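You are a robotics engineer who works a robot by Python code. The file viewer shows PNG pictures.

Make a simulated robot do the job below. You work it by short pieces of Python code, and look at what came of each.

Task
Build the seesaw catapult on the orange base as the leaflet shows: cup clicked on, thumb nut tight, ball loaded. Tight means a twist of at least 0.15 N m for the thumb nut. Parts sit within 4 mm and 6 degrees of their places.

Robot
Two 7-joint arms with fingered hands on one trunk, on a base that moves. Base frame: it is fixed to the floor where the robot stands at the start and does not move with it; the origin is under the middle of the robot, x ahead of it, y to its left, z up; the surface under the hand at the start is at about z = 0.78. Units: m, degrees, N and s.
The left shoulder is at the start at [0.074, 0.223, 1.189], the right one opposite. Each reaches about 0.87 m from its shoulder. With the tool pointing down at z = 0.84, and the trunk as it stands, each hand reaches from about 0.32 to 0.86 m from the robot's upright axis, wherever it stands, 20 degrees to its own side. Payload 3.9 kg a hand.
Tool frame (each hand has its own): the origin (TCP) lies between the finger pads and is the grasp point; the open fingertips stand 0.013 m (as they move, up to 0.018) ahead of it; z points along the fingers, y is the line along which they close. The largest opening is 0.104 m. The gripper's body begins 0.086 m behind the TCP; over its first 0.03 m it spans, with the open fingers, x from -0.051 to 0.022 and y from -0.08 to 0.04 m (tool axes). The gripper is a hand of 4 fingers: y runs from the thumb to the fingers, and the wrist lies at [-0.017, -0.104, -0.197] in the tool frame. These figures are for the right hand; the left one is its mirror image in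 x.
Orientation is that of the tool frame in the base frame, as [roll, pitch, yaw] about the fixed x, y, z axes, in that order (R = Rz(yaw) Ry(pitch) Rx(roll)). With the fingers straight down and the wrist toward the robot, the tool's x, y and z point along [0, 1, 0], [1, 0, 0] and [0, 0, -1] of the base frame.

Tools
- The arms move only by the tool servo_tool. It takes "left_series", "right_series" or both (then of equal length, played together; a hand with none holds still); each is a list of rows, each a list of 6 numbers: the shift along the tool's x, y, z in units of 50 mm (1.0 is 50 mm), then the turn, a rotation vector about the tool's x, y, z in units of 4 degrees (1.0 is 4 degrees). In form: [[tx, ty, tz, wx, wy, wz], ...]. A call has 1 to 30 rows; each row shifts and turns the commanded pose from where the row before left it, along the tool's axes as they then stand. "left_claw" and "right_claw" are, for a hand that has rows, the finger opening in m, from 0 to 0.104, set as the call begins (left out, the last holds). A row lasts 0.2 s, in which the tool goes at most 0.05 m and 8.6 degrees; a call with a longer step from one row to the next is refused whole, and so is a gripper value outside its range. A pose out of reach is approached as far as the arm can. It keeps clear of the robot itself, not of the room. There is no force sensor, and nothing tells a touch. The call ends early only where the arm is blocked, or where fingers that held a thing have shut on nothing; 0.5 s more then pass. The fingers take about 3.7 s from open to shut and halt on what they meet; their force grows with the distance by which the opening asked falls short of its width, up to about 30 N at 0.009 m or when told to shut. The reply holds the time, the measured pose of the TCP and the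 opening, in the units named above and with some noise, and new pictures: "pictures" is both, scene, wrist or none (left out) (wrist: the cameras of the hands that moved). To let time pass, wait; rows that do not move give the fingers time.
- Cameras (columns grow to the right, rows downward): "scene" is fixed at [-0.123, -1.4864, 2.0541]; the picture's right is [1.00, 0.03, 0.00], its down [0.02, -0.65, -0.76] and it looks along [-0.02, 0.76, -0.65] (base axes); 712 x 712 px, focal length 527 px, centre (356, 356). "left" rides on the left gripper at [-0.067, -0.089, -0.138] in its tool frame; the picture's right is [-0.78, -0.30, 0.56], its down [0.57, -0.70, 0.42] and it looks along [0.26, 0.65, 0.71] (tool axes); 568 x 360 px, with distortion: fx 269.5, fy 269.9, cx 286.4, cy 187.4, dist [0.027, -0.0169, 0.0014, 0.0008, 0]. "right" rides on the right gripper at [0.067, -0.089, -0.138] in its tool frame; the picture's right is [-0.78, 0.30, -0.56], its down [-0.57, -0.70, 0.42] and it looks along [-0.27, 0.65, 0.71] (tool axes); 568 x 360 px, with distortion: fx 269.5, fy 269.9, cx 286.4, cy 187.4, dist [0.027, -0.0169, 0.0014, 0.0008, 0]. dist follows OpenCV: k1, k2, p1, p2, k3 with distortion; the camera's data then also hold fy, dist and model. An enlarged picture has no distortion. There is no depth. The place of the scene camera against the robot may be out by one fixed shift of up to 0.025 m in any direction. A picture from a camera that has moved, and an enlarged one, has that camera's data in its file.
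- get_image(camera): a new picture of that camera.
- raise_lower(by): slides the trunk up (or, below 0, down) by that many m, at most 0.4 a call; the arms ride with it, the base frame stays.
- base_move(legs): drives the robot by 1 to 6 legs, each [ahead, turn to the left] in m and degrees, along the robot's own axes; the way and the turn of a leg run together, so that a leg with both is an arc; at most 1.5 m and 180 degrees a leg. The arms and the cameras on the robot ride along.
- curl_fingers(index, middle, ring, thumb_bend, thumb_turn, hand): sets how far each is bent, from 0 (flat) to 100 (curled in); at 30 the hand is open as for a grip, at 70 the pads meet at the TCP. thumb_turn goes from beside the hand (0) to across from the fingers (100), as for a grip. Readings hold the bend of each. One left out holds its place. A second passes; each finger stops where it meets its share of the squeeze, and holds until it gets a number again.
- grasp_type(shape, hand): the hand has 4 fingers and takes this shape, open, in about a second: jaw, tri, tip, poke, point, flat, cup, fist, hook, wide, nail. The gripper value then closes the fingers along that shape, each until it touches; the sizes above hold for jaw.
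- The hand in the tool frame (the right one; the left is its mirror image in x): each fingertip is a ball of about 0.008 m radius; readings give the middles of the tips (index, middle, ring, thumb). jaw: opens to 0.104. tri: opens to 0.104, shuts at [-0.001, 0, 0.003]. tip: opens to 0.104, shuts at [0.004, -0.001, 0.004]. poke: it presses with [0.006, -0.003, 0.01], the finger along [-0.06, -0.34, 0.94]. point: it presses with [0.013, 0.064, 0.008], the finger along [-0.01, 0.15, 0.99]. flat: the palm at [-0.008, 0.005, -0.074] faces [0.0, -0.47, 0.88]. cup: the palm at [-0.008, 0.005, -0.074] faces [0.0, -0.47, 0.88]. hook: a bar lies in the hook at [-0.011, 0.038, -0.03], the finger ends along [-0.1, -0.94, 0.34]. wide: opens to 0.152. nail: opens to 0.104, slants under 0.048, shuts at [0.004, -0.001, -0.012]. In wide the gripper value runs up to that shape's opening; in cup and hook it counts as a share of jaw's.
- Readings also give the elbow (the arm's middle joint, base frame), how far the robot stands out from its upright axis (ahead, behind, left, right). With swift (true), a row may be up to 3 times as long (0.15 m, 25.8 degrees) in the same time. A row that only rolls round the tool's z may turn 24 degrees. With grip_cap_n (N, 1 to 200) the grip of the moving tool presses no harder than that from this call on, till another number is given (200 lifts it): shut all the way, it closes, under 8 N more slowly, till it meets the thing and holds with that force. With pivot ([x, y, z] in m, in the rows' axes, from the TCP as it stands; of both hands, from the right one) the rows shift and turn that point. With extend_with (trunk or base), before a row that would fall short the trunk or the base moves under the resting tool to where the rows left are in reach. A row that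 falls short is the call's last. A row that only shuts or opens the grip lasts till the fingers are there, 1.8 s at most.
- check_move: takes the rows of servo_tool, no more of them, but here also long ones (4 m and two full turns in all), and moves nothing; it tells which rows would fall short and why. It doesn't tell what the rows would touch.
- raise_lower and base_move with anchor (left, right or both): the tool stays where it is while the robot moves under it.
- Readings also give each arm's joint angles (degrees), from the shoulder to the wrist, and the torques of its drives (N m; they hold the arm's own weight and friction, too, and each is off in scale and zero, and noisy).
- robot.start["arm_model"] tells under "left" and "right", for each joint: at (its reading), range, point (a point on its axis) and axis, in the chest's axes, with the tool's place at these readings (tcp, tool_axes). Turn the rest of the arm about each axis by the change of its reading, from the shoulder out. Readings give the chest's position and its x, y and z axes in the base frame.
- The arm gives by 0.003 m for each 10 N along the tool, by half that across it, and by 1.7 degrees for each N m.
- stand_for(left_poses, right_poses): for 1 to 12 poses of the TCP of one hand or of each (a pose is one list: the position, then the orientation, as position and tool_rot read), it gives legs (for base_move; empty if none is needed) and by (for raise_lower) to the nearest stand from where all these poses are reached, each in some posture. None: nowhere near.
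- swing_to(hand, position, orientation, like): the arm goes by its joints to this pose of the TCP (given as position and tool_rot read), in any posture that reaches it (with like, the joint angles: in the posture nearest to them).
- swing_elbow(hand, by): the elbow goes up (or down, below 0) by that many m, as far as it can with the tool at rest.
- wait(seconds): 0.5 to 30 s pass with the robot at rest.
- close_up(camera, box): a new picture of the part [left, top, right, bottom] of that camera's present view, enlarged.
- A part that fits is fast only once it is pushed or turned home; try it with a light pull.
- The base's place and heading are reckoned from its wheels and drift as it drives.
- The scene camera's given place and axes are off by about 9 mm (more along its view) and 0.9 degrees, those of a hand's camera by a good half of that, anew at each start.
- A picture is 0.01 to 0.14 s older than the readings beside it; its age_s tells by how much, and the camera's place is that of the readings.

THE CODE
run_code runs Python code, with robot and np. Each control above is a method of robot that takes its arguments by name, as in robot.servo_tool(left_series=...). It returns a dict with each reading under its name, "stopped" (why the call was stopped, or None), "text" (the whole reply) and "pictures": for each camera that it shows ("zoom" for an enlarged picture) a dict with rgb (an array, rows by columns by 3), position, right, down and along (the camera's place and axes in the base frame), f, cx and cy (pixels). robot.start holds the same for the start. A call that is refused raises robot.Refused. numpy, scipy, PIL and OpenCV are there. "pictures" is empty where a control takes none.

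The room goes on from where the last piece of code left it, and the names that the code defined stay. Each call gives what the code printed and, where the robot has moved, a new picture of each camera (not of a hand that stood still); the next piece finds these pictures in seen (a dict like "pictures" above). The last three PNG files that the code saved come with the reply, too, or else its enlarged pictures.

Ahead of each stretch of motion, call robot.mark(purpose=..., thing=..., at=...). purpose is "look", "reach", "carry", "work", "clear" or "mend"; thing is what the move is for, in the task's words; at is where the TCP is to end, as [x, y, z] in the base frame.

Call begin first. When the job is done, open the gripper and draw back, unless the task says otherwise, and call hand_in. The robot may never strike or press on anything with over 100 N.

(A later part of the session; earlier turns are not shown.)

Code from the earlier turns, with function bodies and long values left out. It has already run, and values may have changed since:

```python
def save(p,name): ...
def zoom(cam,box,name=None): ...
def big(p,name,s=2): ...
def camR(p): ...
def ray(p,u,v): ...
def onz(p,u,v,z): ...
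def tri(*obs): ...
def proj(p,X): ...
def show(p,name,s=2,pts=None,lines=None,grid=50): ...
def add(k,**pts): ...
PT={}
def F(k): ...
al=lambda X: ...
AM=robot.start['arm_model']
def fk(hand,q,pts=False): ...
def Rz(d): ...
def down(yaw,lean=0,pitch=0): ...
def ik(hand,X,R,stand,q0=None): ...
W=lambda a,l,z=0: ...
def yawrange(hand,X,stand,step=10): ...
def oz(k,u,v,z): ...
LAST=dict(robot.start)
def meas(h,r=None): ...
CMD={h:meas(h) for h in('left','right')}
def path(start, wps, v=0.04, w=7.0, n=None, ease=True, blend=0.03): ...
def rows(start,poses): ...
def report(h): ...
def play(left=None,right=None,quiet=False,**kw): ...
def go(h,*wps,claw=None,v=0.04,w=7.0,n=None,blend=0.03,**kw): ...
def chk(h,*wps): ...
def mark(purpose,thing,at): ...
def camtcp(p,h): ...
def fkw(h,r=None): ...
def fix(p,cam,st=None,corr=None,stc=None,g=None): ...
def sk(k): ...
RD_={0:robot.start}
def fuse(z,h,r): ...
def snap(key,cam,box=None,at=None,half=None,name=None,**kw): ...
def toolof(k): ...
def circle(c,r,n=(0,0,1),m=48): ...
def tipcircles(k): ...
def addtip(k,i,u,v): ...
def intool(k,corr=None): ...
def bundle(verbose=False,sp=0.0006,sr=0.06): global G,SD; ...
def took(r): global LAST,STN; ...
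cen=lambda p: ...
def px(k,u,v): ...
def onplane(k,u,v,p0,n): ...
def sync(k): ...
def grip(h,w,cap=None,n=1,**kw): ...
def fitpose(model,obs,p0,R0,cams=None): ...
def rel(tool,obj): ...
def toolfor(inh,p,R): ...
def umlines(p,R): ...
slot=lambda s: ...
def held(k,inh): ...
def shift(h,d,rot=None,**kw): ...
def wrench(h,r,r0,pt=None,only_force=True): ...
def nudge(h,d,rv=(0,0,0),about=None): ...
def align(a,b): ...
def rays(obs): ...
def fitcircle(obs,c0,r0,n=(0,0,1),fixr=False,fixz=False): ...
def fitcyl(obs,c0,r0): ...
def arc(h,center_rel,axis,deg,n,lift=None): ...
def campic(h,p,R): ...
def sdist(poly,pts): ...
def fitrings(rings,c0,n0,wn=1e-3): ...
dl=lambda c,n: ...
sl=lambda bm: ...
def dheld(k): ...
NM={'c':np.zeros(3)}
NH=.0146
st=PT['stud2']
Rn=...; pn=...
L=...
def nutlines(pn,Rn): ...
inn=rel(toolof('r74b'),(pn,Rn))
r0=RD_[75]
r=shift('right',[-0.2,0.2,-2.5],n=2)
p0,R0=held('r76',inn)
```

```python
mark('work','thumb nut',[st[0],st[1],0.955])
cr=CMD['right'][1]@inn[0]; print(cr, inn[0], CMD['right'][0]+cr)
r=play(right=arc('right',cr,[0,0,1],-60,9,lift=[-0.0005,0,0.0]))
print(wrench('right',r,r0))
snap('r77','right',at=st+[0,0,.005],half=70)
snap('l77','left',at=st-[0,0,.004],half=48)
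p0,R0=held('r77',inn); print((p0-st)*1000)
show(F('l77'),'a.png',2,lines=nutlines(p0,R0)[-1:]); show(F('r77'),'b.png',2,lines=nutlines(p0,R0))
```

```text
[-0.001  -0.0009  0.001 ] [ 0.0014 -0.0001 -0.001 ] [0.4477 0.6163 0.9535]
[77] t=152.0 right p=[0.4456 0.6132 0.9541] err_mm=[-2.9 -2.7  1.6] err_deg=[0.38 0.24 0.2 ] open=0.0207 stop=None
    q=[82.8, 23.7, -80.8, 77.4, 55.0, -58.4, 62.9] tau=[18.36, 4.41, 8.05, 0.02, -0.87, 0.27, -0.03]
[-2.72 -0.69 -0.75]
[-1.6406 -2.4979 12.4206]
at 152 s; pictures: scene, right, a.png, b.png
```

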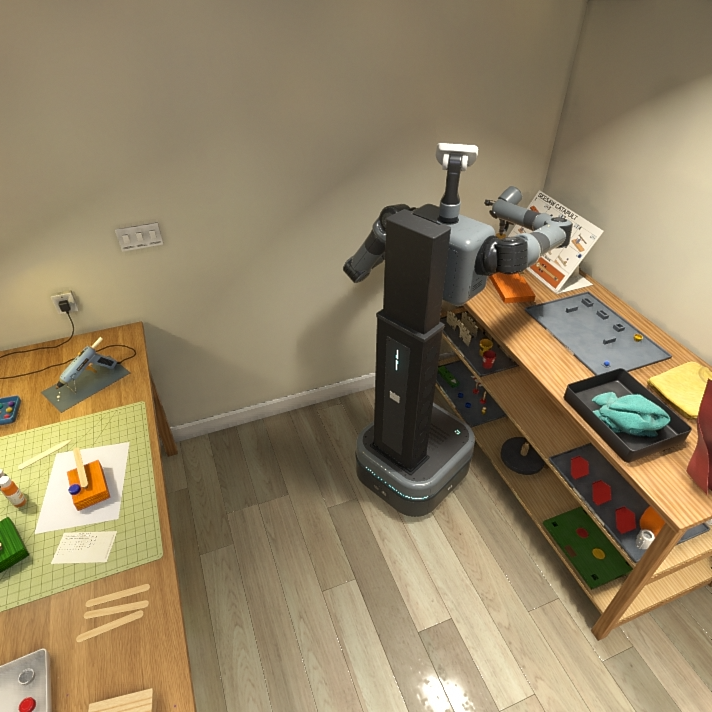

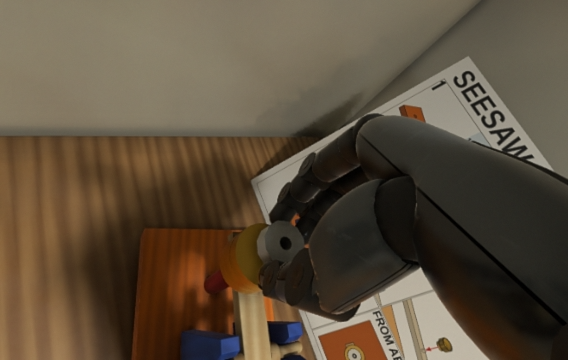

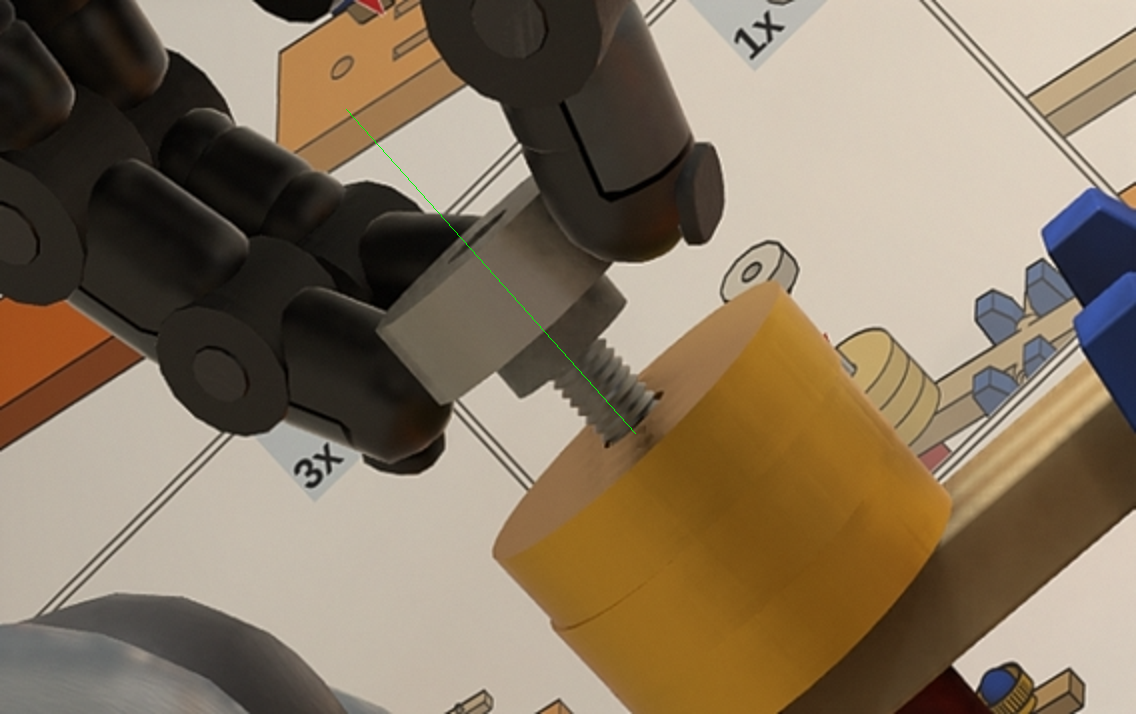

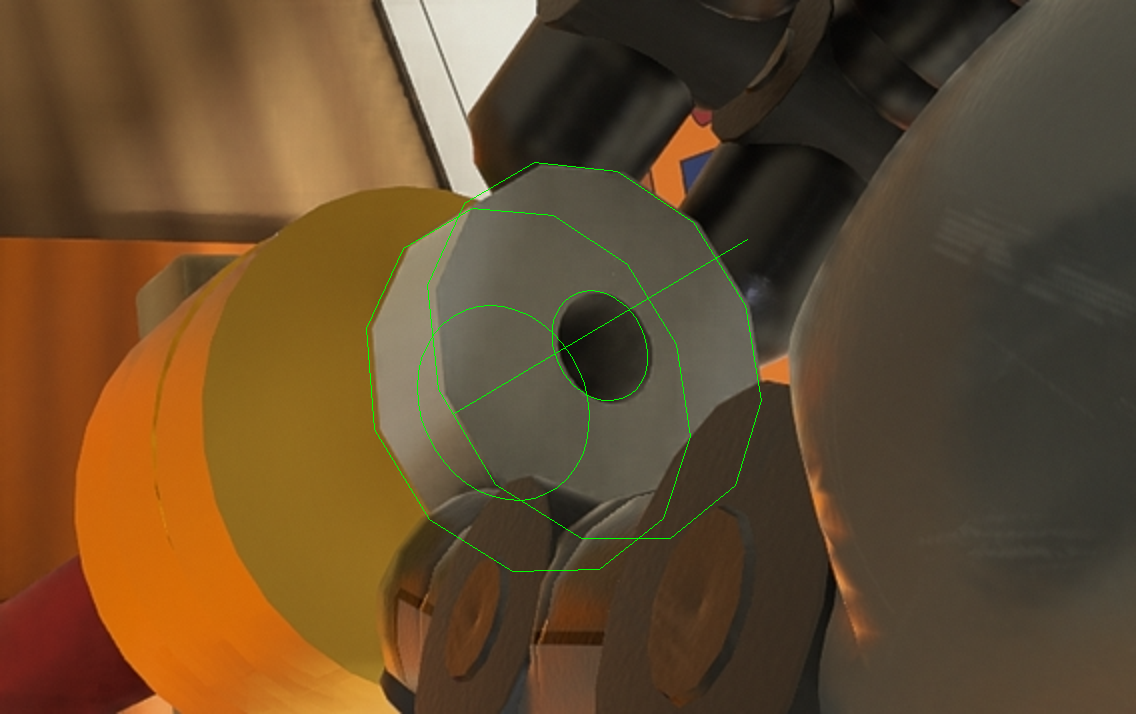

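```python
print(LAST["right joints allow a turn about the tool's z of"], AM['right']['range'])
names=['Opp','Omp','Opm','Omm','V1bmp','V1tpp','V1tmp','V1tpm','V2tpp','V2tpm']
snap('l77w','left',at=PT['V1bmp']+[0,0.03,0.03],half=130,name='a.png',pts=[PT[n] for n in names])
snap('r77w','right',box=[110,200,362,360],name='b.png',pts=[PT[n] for n in names])
print(robot.check_move(right_series=rows(CMD['right'],arc('right',CMD['right'][1]@inn[0],[0,0,1],-60,9)))['text'])
```

```text
[60.0, -70.0] [[-66.0, 170.0], [-23.0, 147.0], [-147.0, 147.0], [2.0, 144.0], [-164.0, 164.0], [-115.0, 115.0], [-172.0, 172.0]]
every row is in reach
right fingertips at the last pose, as now bent (base frame): [[0.463, 0.623, 0.949], [0.462, 0.604, 0.949], [0.444, 0.581, 1.016], [0.425, 0.609, 0.95]]
at 152 s; pictures: scene, a.png, b.png
```

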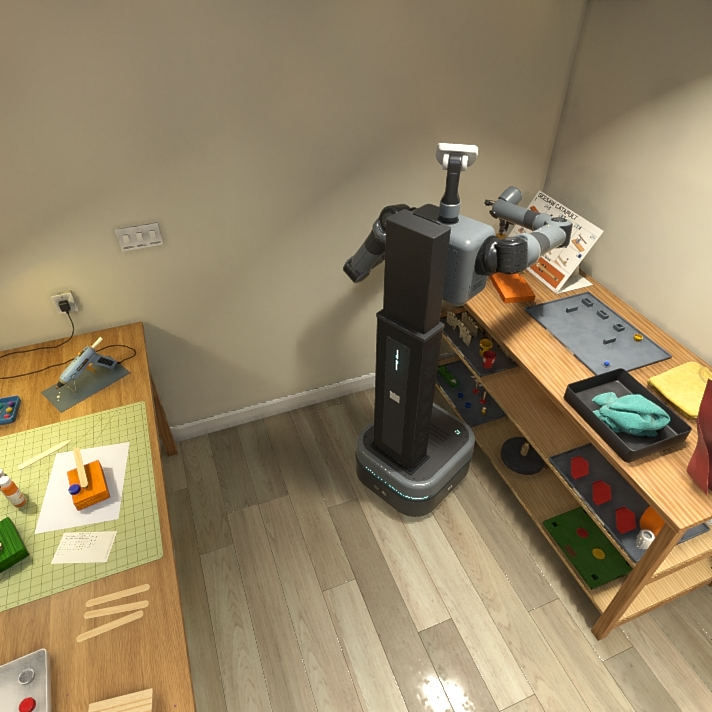

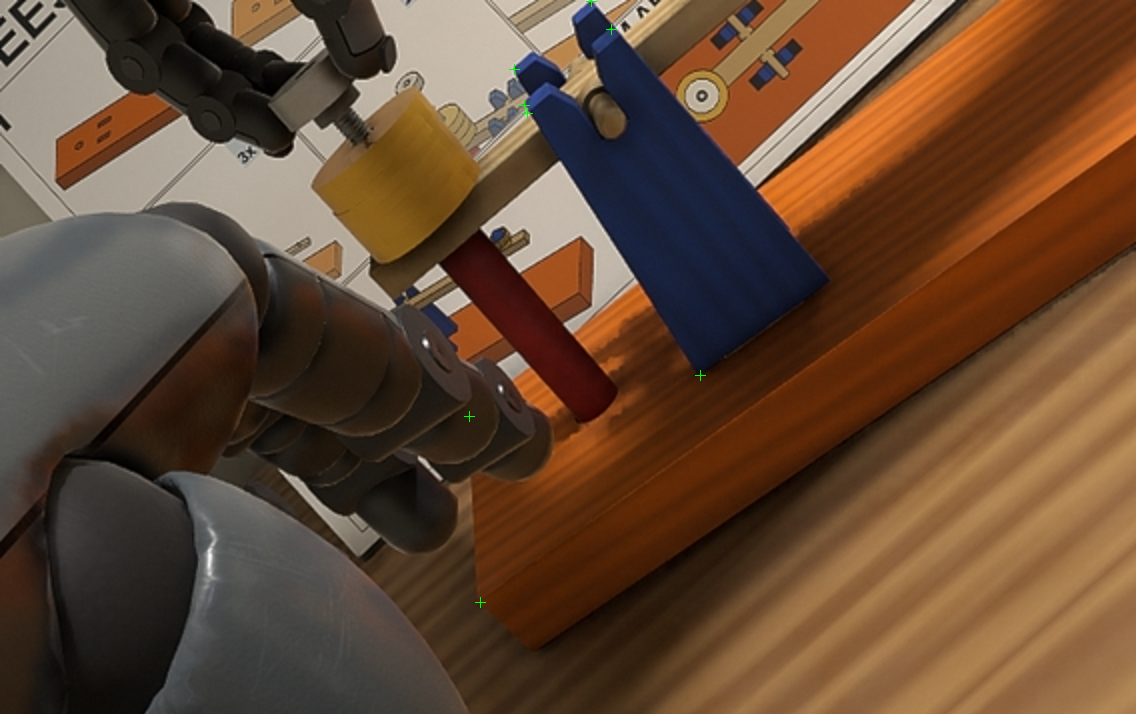

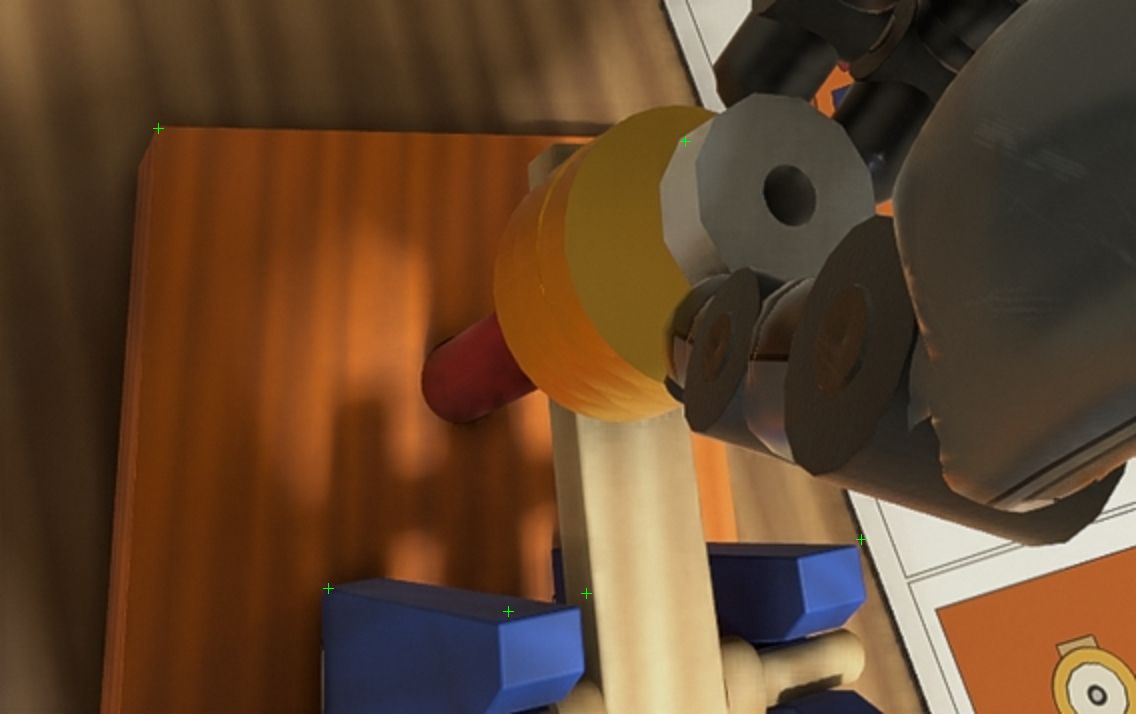

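```python
r77=RD_[77]
cr=CMD['right'][1]@inn[0]
P=arc('right',cr,[0,0,1],-55,8)
d=np.array([0.0011,0.0013,-0.002])
P=[(p+d*min(1,(i+1)/3),R) for i,(p,R) in enumerate(P)]
r=play(right=P)
print(wrench('right',r,r0),r["right joints allow a turn about the tool's z of"])
snap('r78','right',box=[110,200,362,360])
snap('l78','left',at=st-[0,0,.004],half=48)
p0,R0=held('r78',inn); print((p0-st)*1000)
show(F('l78'),'a.png',2,lines=nutlines(p0,R0)[-1:]); show(F('r78'),'b.png',2,lines=nutlines(p0,R0),pts=[PT[n] for n in names])
```

```text
[78] t=154.1 right p=[0.4457 0.6138 0.9506] err_mm=[-3.  -2.6  0.1] err_deg=[ 0.22 -0.21  0.4 ] open=0.022 stop=None
    q=[86.8, 2.9, -80.5, 54.0, 51.8, -89.3, 106.9] tau=[19.15, 3.93, 5.49, -1.01, -1.13, -0.31, -0.04]
[-4.42  1.88 -1.59] [10.0, -130.0]
[-0.5041 -1.7794  9.2288]
at 154 s; pictures: scene, right, a.png, b.png
```

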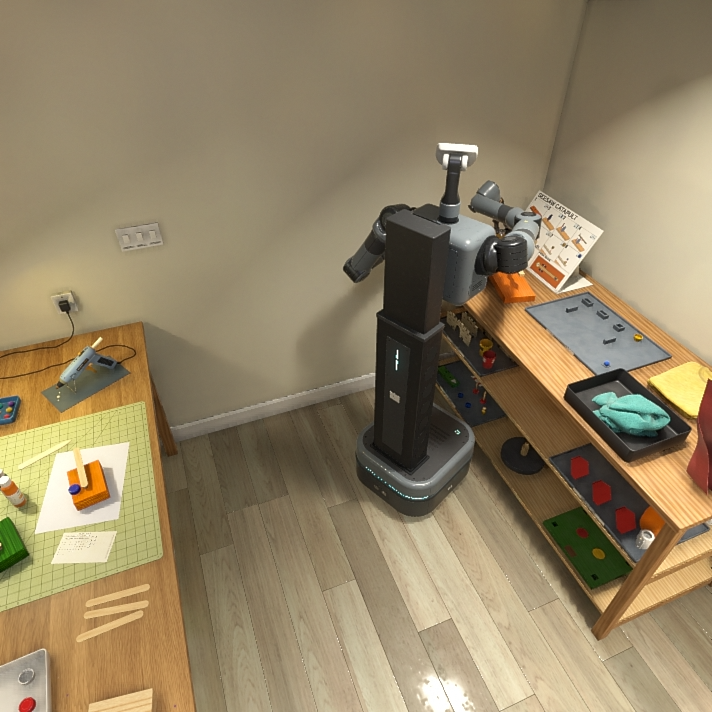

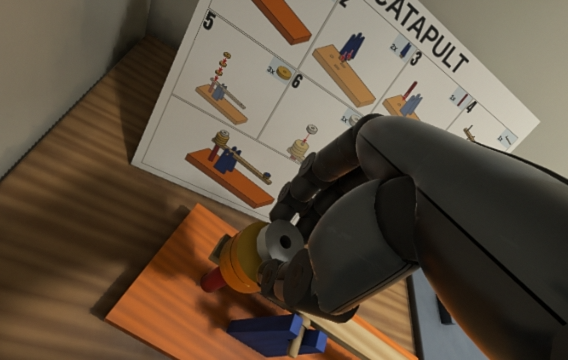

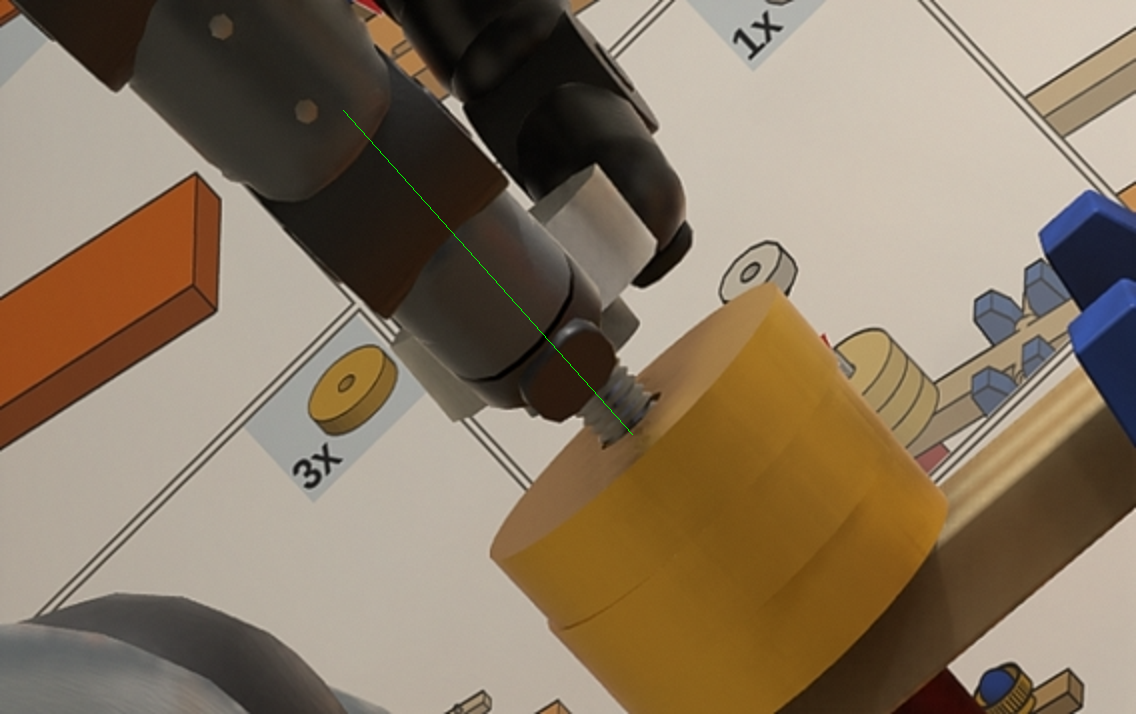

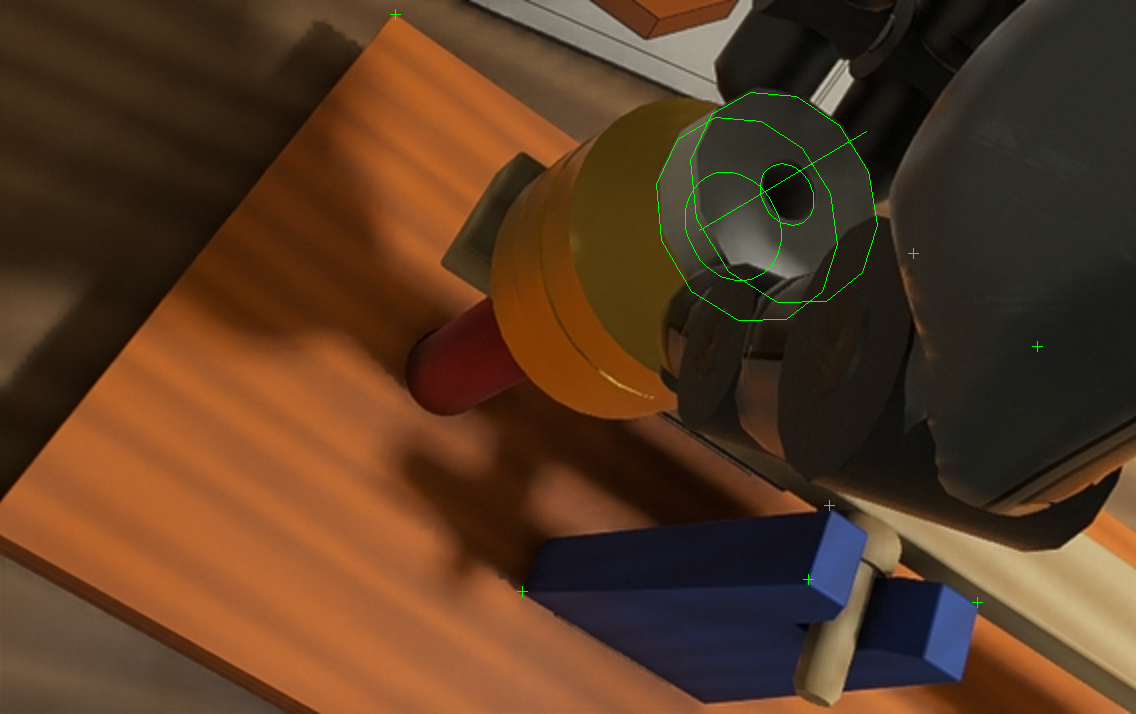

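```python
r78=RD_[78]
r=shift('right',[0.6,1.0,-3.5],n=3)
print(wrench('right',r,r78))
snap('r79','right',box=[110,200,362,360])
snap('l79','left',at=st-[0,0,.004],half=48)
p0,R0=held('r79',inn); print((p0-st)*1000)
show(F('l79'),'a.png',2,lines=nutlines(p0,R0)[-1:]); show(F('r79'),'b.png',2,lines=nutlines(p0,R0),pts=[PT[n] for n in names])
```

```text
[79] t=155.0 right p=[0.4473 0.6148 0.9477] err_mm=[-2.  -2.6  0.7] err_deg=[ 0.02 -0.26  0.3 ] open=0.0219 stop=None
    q=[86.8, 2.4, -80.8, 52.8, 51.7, -88.7, 106.5] tau=[18.09, 4.38, 5.45, -0.89, -1.08, -0.11, -0.03]
[-0.46 -1.14  1.52]
[ 0.5505 -0.8514  6.8868]
at 155 s; pictures: scene, a.png, b.png
```

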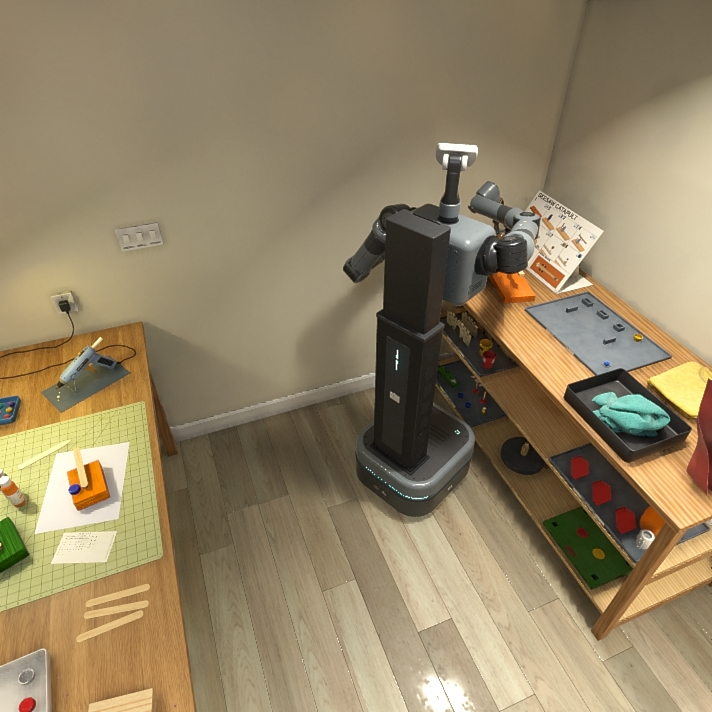

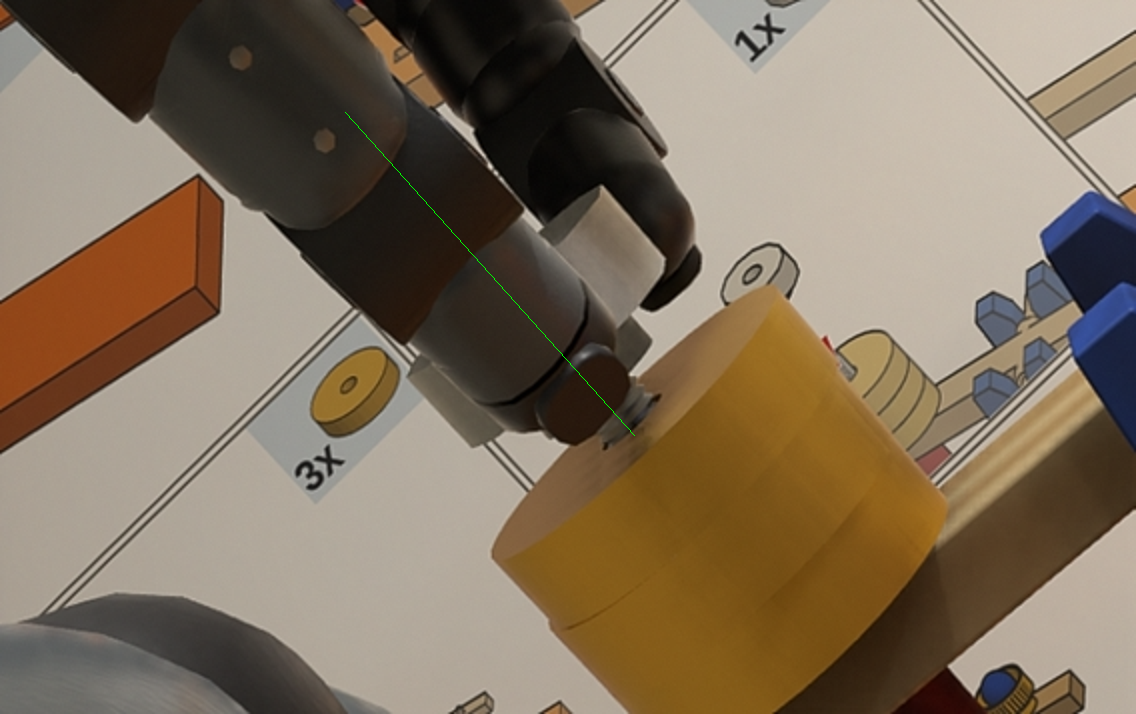

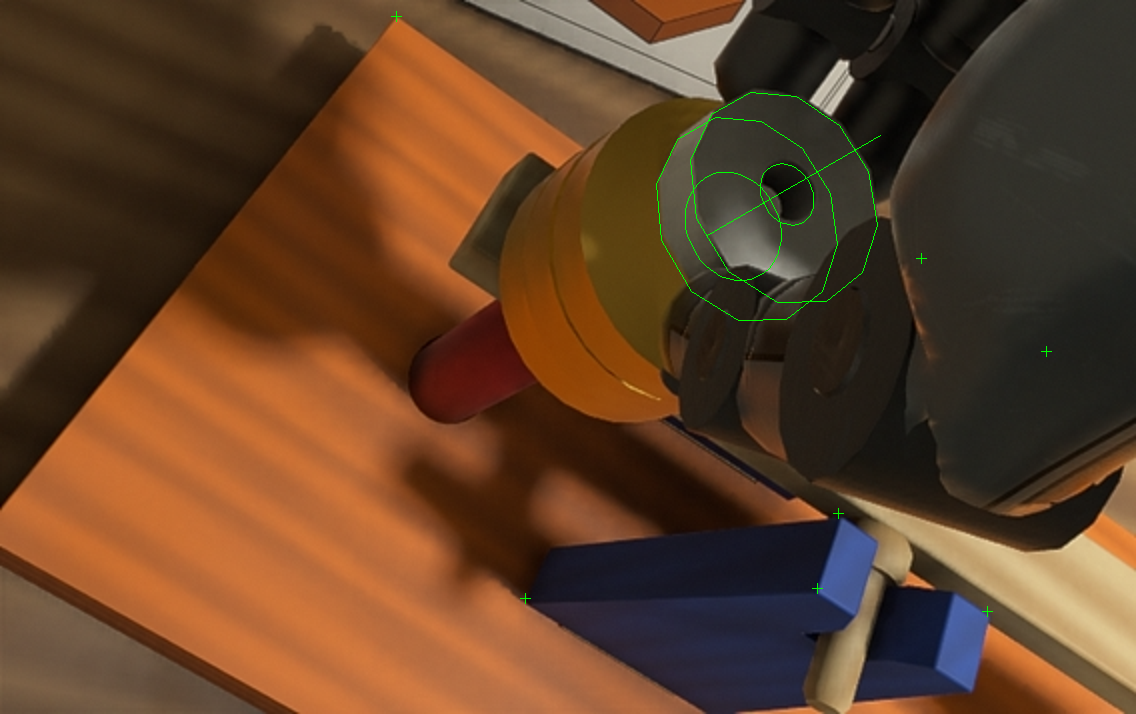

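```python
r79=RD_[79]
r=shift('right',[0.0,0.3,-4.0],n=3)
print(wrench('right',r,r79))
snap('r80','right',box=[110,200,362,360])
snap('l80','left',at=st-[0,0,.004],half=48)
p0,R0=held('r80',inn); print((p0-st)*1000)
show(F('l80'),'a.png',2,lines=nutlines(p0,R0)[-1:]); show(F('r80'),'b.png',2,lines=nutlines(p0,R0),pts=[PT[n] for n in names])
```

```text
[80] t=155.8 right p=[0.4469 0.6139 0.9459] err_mm=[-2.4 -3.8  2.9] err_deg=[ 0.34 -0.29  0.49] open=0.022 stop=None
    q=[86.7, 2.2, -80.9, 52.5, 51.6, -88.5, 106.5] tau=[15.3, 3.45, 4.38, -1.4, -0.56, 0.11, -0.04]
[-1.03 -1.42  5.22]
[ 0.6518 -0.7532  5.7451]
at 156 s; pictures: scene, a.png, b.png
```

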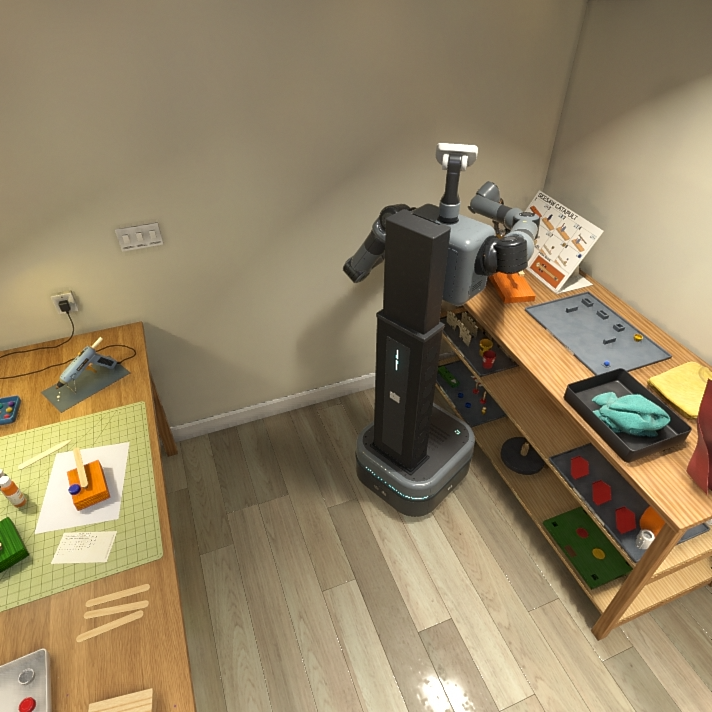

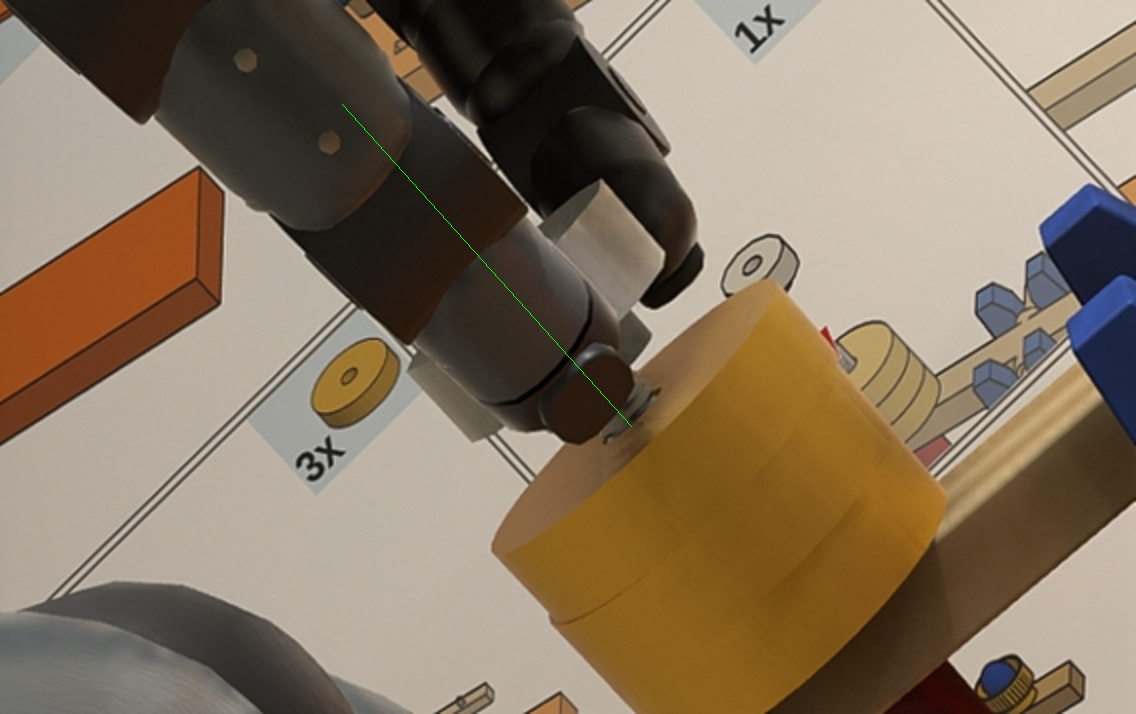

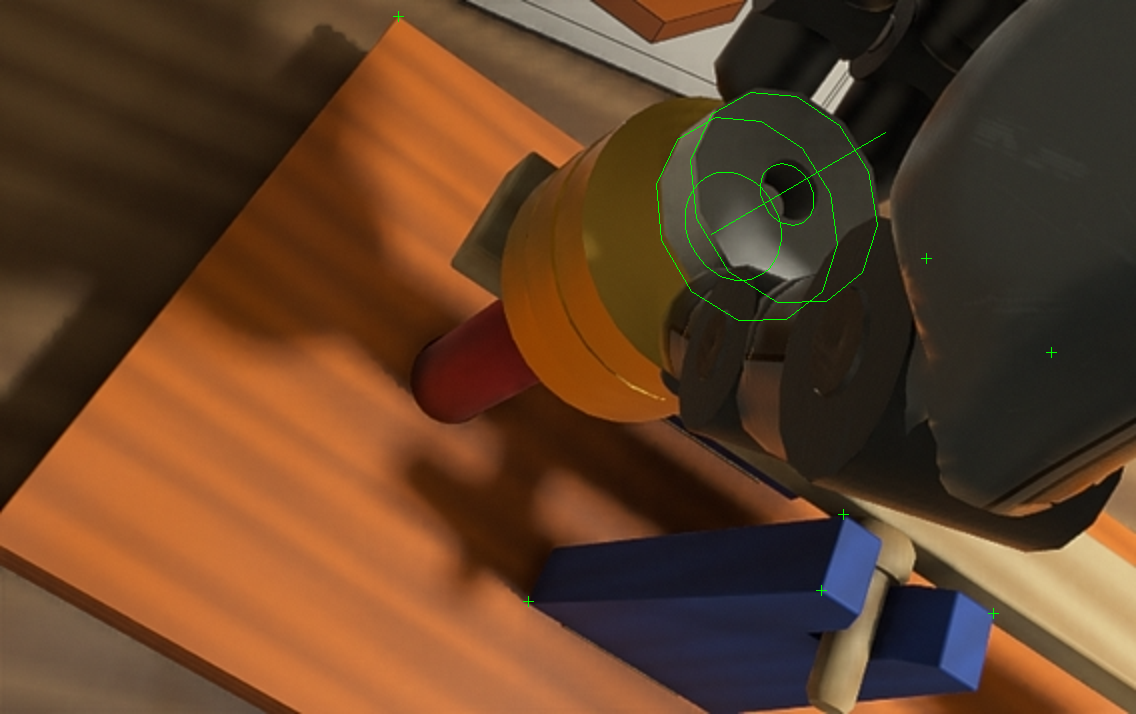

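```python
def yawof(R): return np.degrees(np.arctan2(R[1,1],R[0,1]))
def roll(p,y0,steps):
    out=[]; y=y0
    for s in steps: y+=s; out.append((p.copy(),down(y)))
    return out
mark('work','thumb nut',[st[0],st[1],0.948])
grip('right',0.041)
p,R=CMD['right']; y0=yawof(R); print(y0)
p1=p+np.array([-0.0007,0.0003,0.003])
r=play(right=roll(p1,y0,[6,14,18,18,18,18,14,9,5]))
print(r["right joints allow a turn about the tool's z of"])
snap('r82','right',box=[110,200,362,360])
snap('l82','left',box=LB82 if 'LB82' in globals() else None,at=st-[0,0,.004],half=48)
print((toolof('r82')[0]-st)*1000)
show(F('l82'),'a.png',2,lines=[[st-[0,0,.014],st+[0,0,.03]]]); show(F('r82'),'b.png',2,pts=[PT[n] for n in names]+[toolof('r82')[0]])
```

```text
[81] t=157.4 right p=[0.4476 0.6146 0.9453] err_mm=[-1.7 -3.1  2.3] err_deg=[ 0.22 -0.21  0.4 ] open=0.0411 stop=None
    q=[86.5, 2.1, -81.0, 52.4, 51.6, -88.3, 106.6] tau=[19.15, 3.98, 5.52, -0.62, -1.2, 0.04, 0.01]
    tips [[0.0087, 0.0279, 0.0034], [-0.0109, 0.0276, 0.0041], [-0.0295, -0.0066, -0.0536], [-0.0002, -0.0304, 0.0029]]
12.00153535816221
[82] t=160.2 right p=[0.4446 0.616  0.9469] err_mm=[-4.  -2.   0.9] err_deg=[-0.13  0.15  0.3 ] open=0.0412 stop=None
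    q=[82.7, 12.0, -62.4, 43.9, 101.3, -63.1, -44.2] tau=[21.39, 4.27, 5.75, 1.25, -0.16, 0.52, -0.08]
[130.0, 0.0]
[-1.7464 -1.2489  4.4333]
at 160 s; pictures: scene, right, a.png, b.png
```

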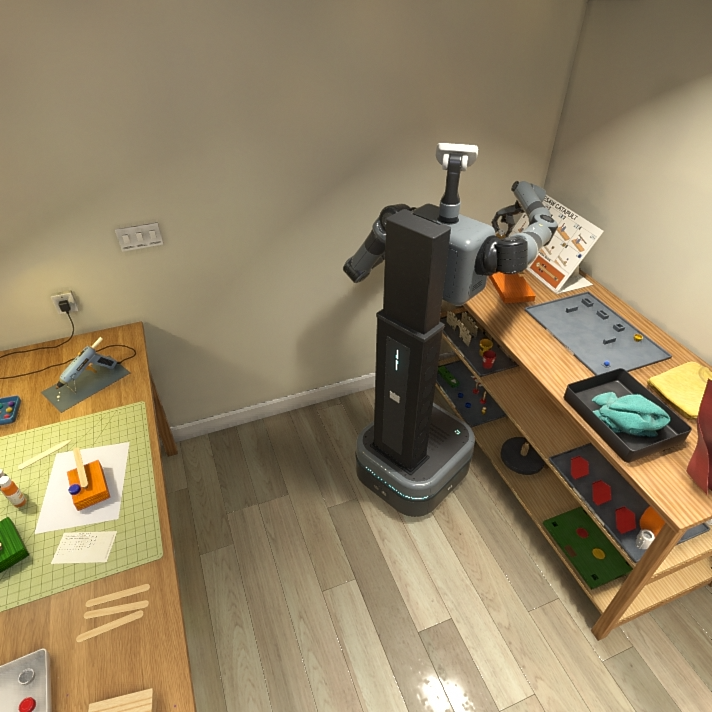

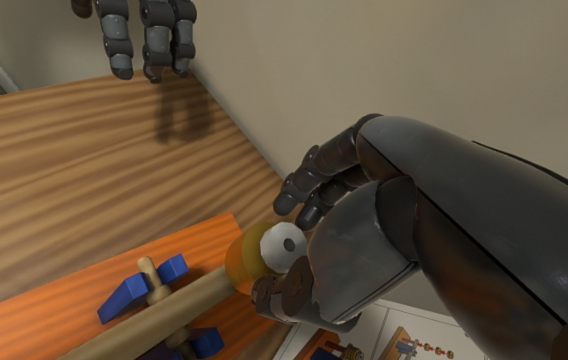

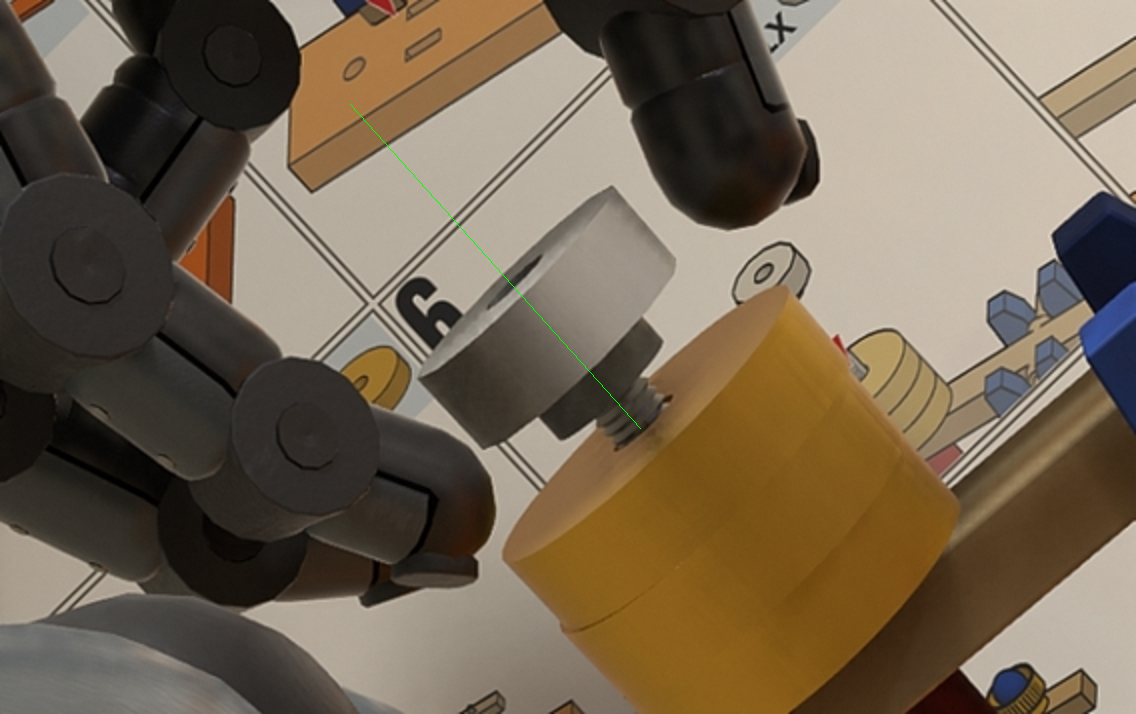

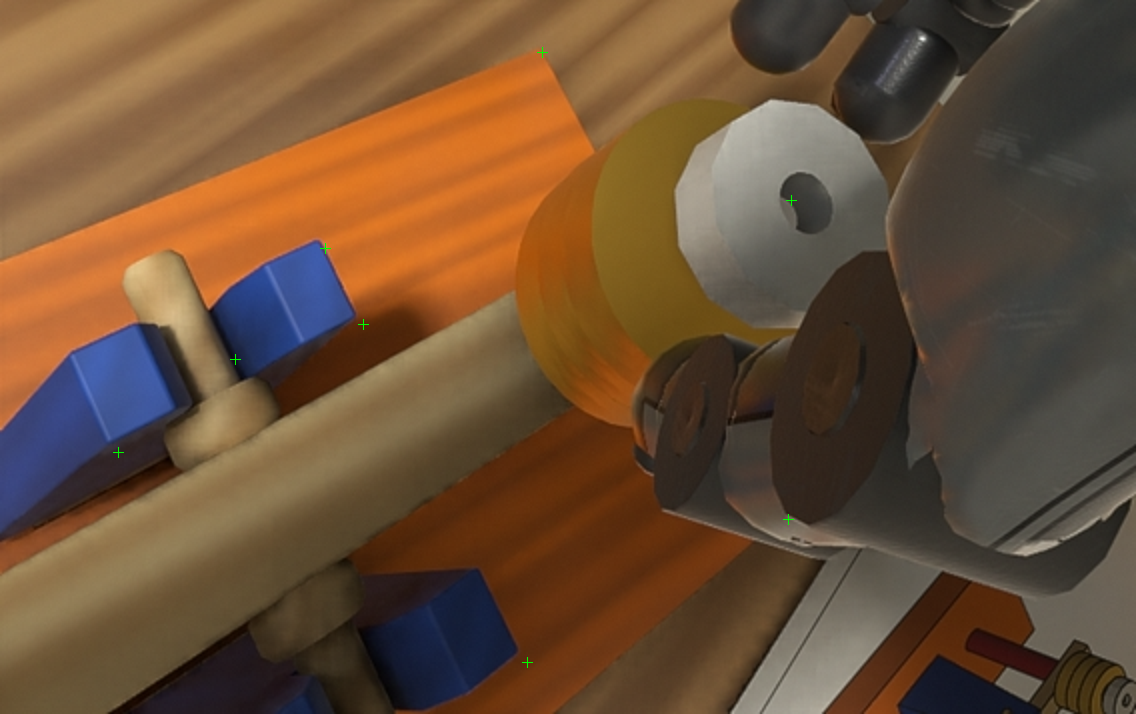

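```python
add('r82',Omp=(542,51)); bundle()
X,e=tri(px('l82',514,281),px('r82',806,203)); print(X,e,(X-st)*1000)
tp,tR=toolof('r82'); print('nut-tool base',(X-tp)*1000,'tool',tR.T@(X-tp)*1000, 'cmd-tool',(CMD['right'][0]-tp)*1000)
q=fix(robot.get_image(camera='left')['pictures']['left'],'left'); u,v=proj(q,st-[0,0,.004])[0]; LB=[round(u-48),round(v-30),round(u+48),round(v+30)]; print(LB)
snap('l82b','left',box=LB,name='a.png')
```

```text
left mm [-5.4  0.7  0.1] deg [-0.51  0.25  0.4 ] sd [0.4 0.4 0.5] [0.06 0.06 0.05]
right mm [3.6 0.  6.5] deg [ 0.34 -0.35  0.79] sd [0.3 0.3 0.5] [0.05 0.04 0.04]
scene mm [-4.4 11.5  1.1] deg [-0.12  0.03  0.49] sd [2.5 2.3 1.6] [0.05 0.06 0.05]
G [-2.6141  0.4576] -0.3719721247901908 cost 200.8 634
l1a rms 1.9 max 4.4 peg
r17b rms 2.0 max 3.9 H1bmm
r28 rms 2.9 max 4.8 H3bmm
s2 rms 1.4 max 4.2 Asp
('right', 69) [ 0.3  -0.7  -0.35] [0.01 0.02 0.01]
('right', 74) [-0.24  0.35 -0.13] [ 0.03 -0.01 -0.02]
('right', 82) [ 0.08  0.23 -0.  ] [-0.01  0.   -0.  ]
[0.446  0.6165 0.9487] [0.0, 0.0] [-0.3009 -0.6212  6.3476]
nut-tool base [1.1712 0.6019 1.9713] tool [-1.264  -0.3412 -1.9763] cmd-tool [ 3.757   2.0974 -0.6498]
[193, 63, 289, 123]
at 160 s; pictures: a.png
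```

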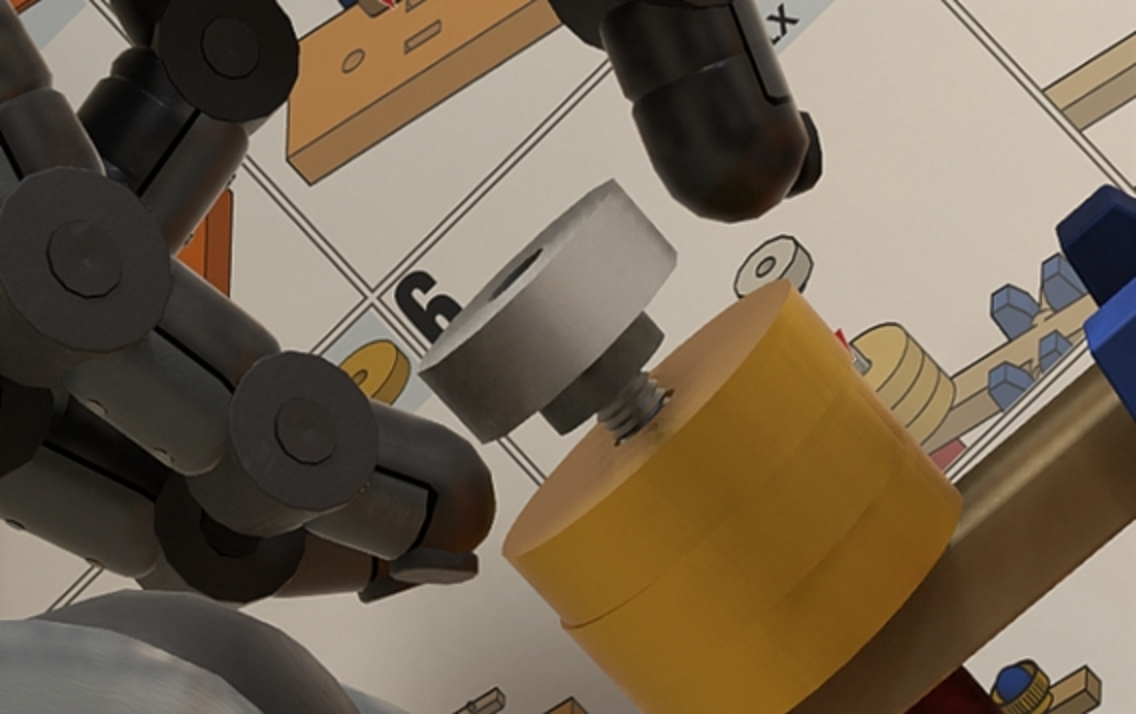

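```python
ra=grip('right',0.0,cap=12)
p,R=CMD['right']; y0=yawof(R)
p1=p+np.array([0.0005,0.0009,-0.0012])
r=play(right=roll(p1,y0,[-4,-9,-13,-14,-14,-14,-14,-14,-12,-8,-4]))
snap('r84','right',box=[110,200,362,360])
snap('l84','left',box=LB)
print((toolof('r84')[0]-st)*1000, wrench('right',r,RD_[81]), wrench('right',r,RD_[81],only_force=False))
show(F('l84'),'a.png',2,lines=[[st-[0,0,.014],st+[0,0,.03]]]); show(F('r84'),'b.png',2,pts=[PT[n] for n in names]+[toolof('r84')[0]])
```

```text
[83] t=161.9 right p=[0.4447 0.616  0.9468] err_mm=[-3.9 -2.   0.8] err_deg=[-0.13  0.15  0.3 ] open=0.0216 stop=None
    q=[82.6, 12.0, -62.4, 43.9, 101.2, -63.1, -44.1] tau=[21.19, 4.79, 5.88, 1.45, -0.16, 0.68, -0.03]
    tips [[0.008, 0.0166, 0.0036], [-0.0112, 0.0171, 0.0038], [-0.0304, -0.0073, -0.0588], [-0.0003, -0.0211, 0.0019]]
[84] t=164.6 right p=[0.4444 0.6173 0.946 ] err_mm=[-4.7 -1.6  1.2] err_deg=[-0.12  0.08 -0.1 ] open=0.0213 stop=None
    q=[88.7, 0.0, -82.9, 48.4, 55.2, -87.8, 105.2] tau=[18.57, 4.3, 4.82, -0.68, -0.97, -0.04, 0.01]
[-1.1342  0.433   3.7694] [-0.52  0.23  1.64] [-0.52  1.3   1.41 -0.19 -0.05 -0.08]
at 165 s; pictures: scene, right, a.png, b.png
```

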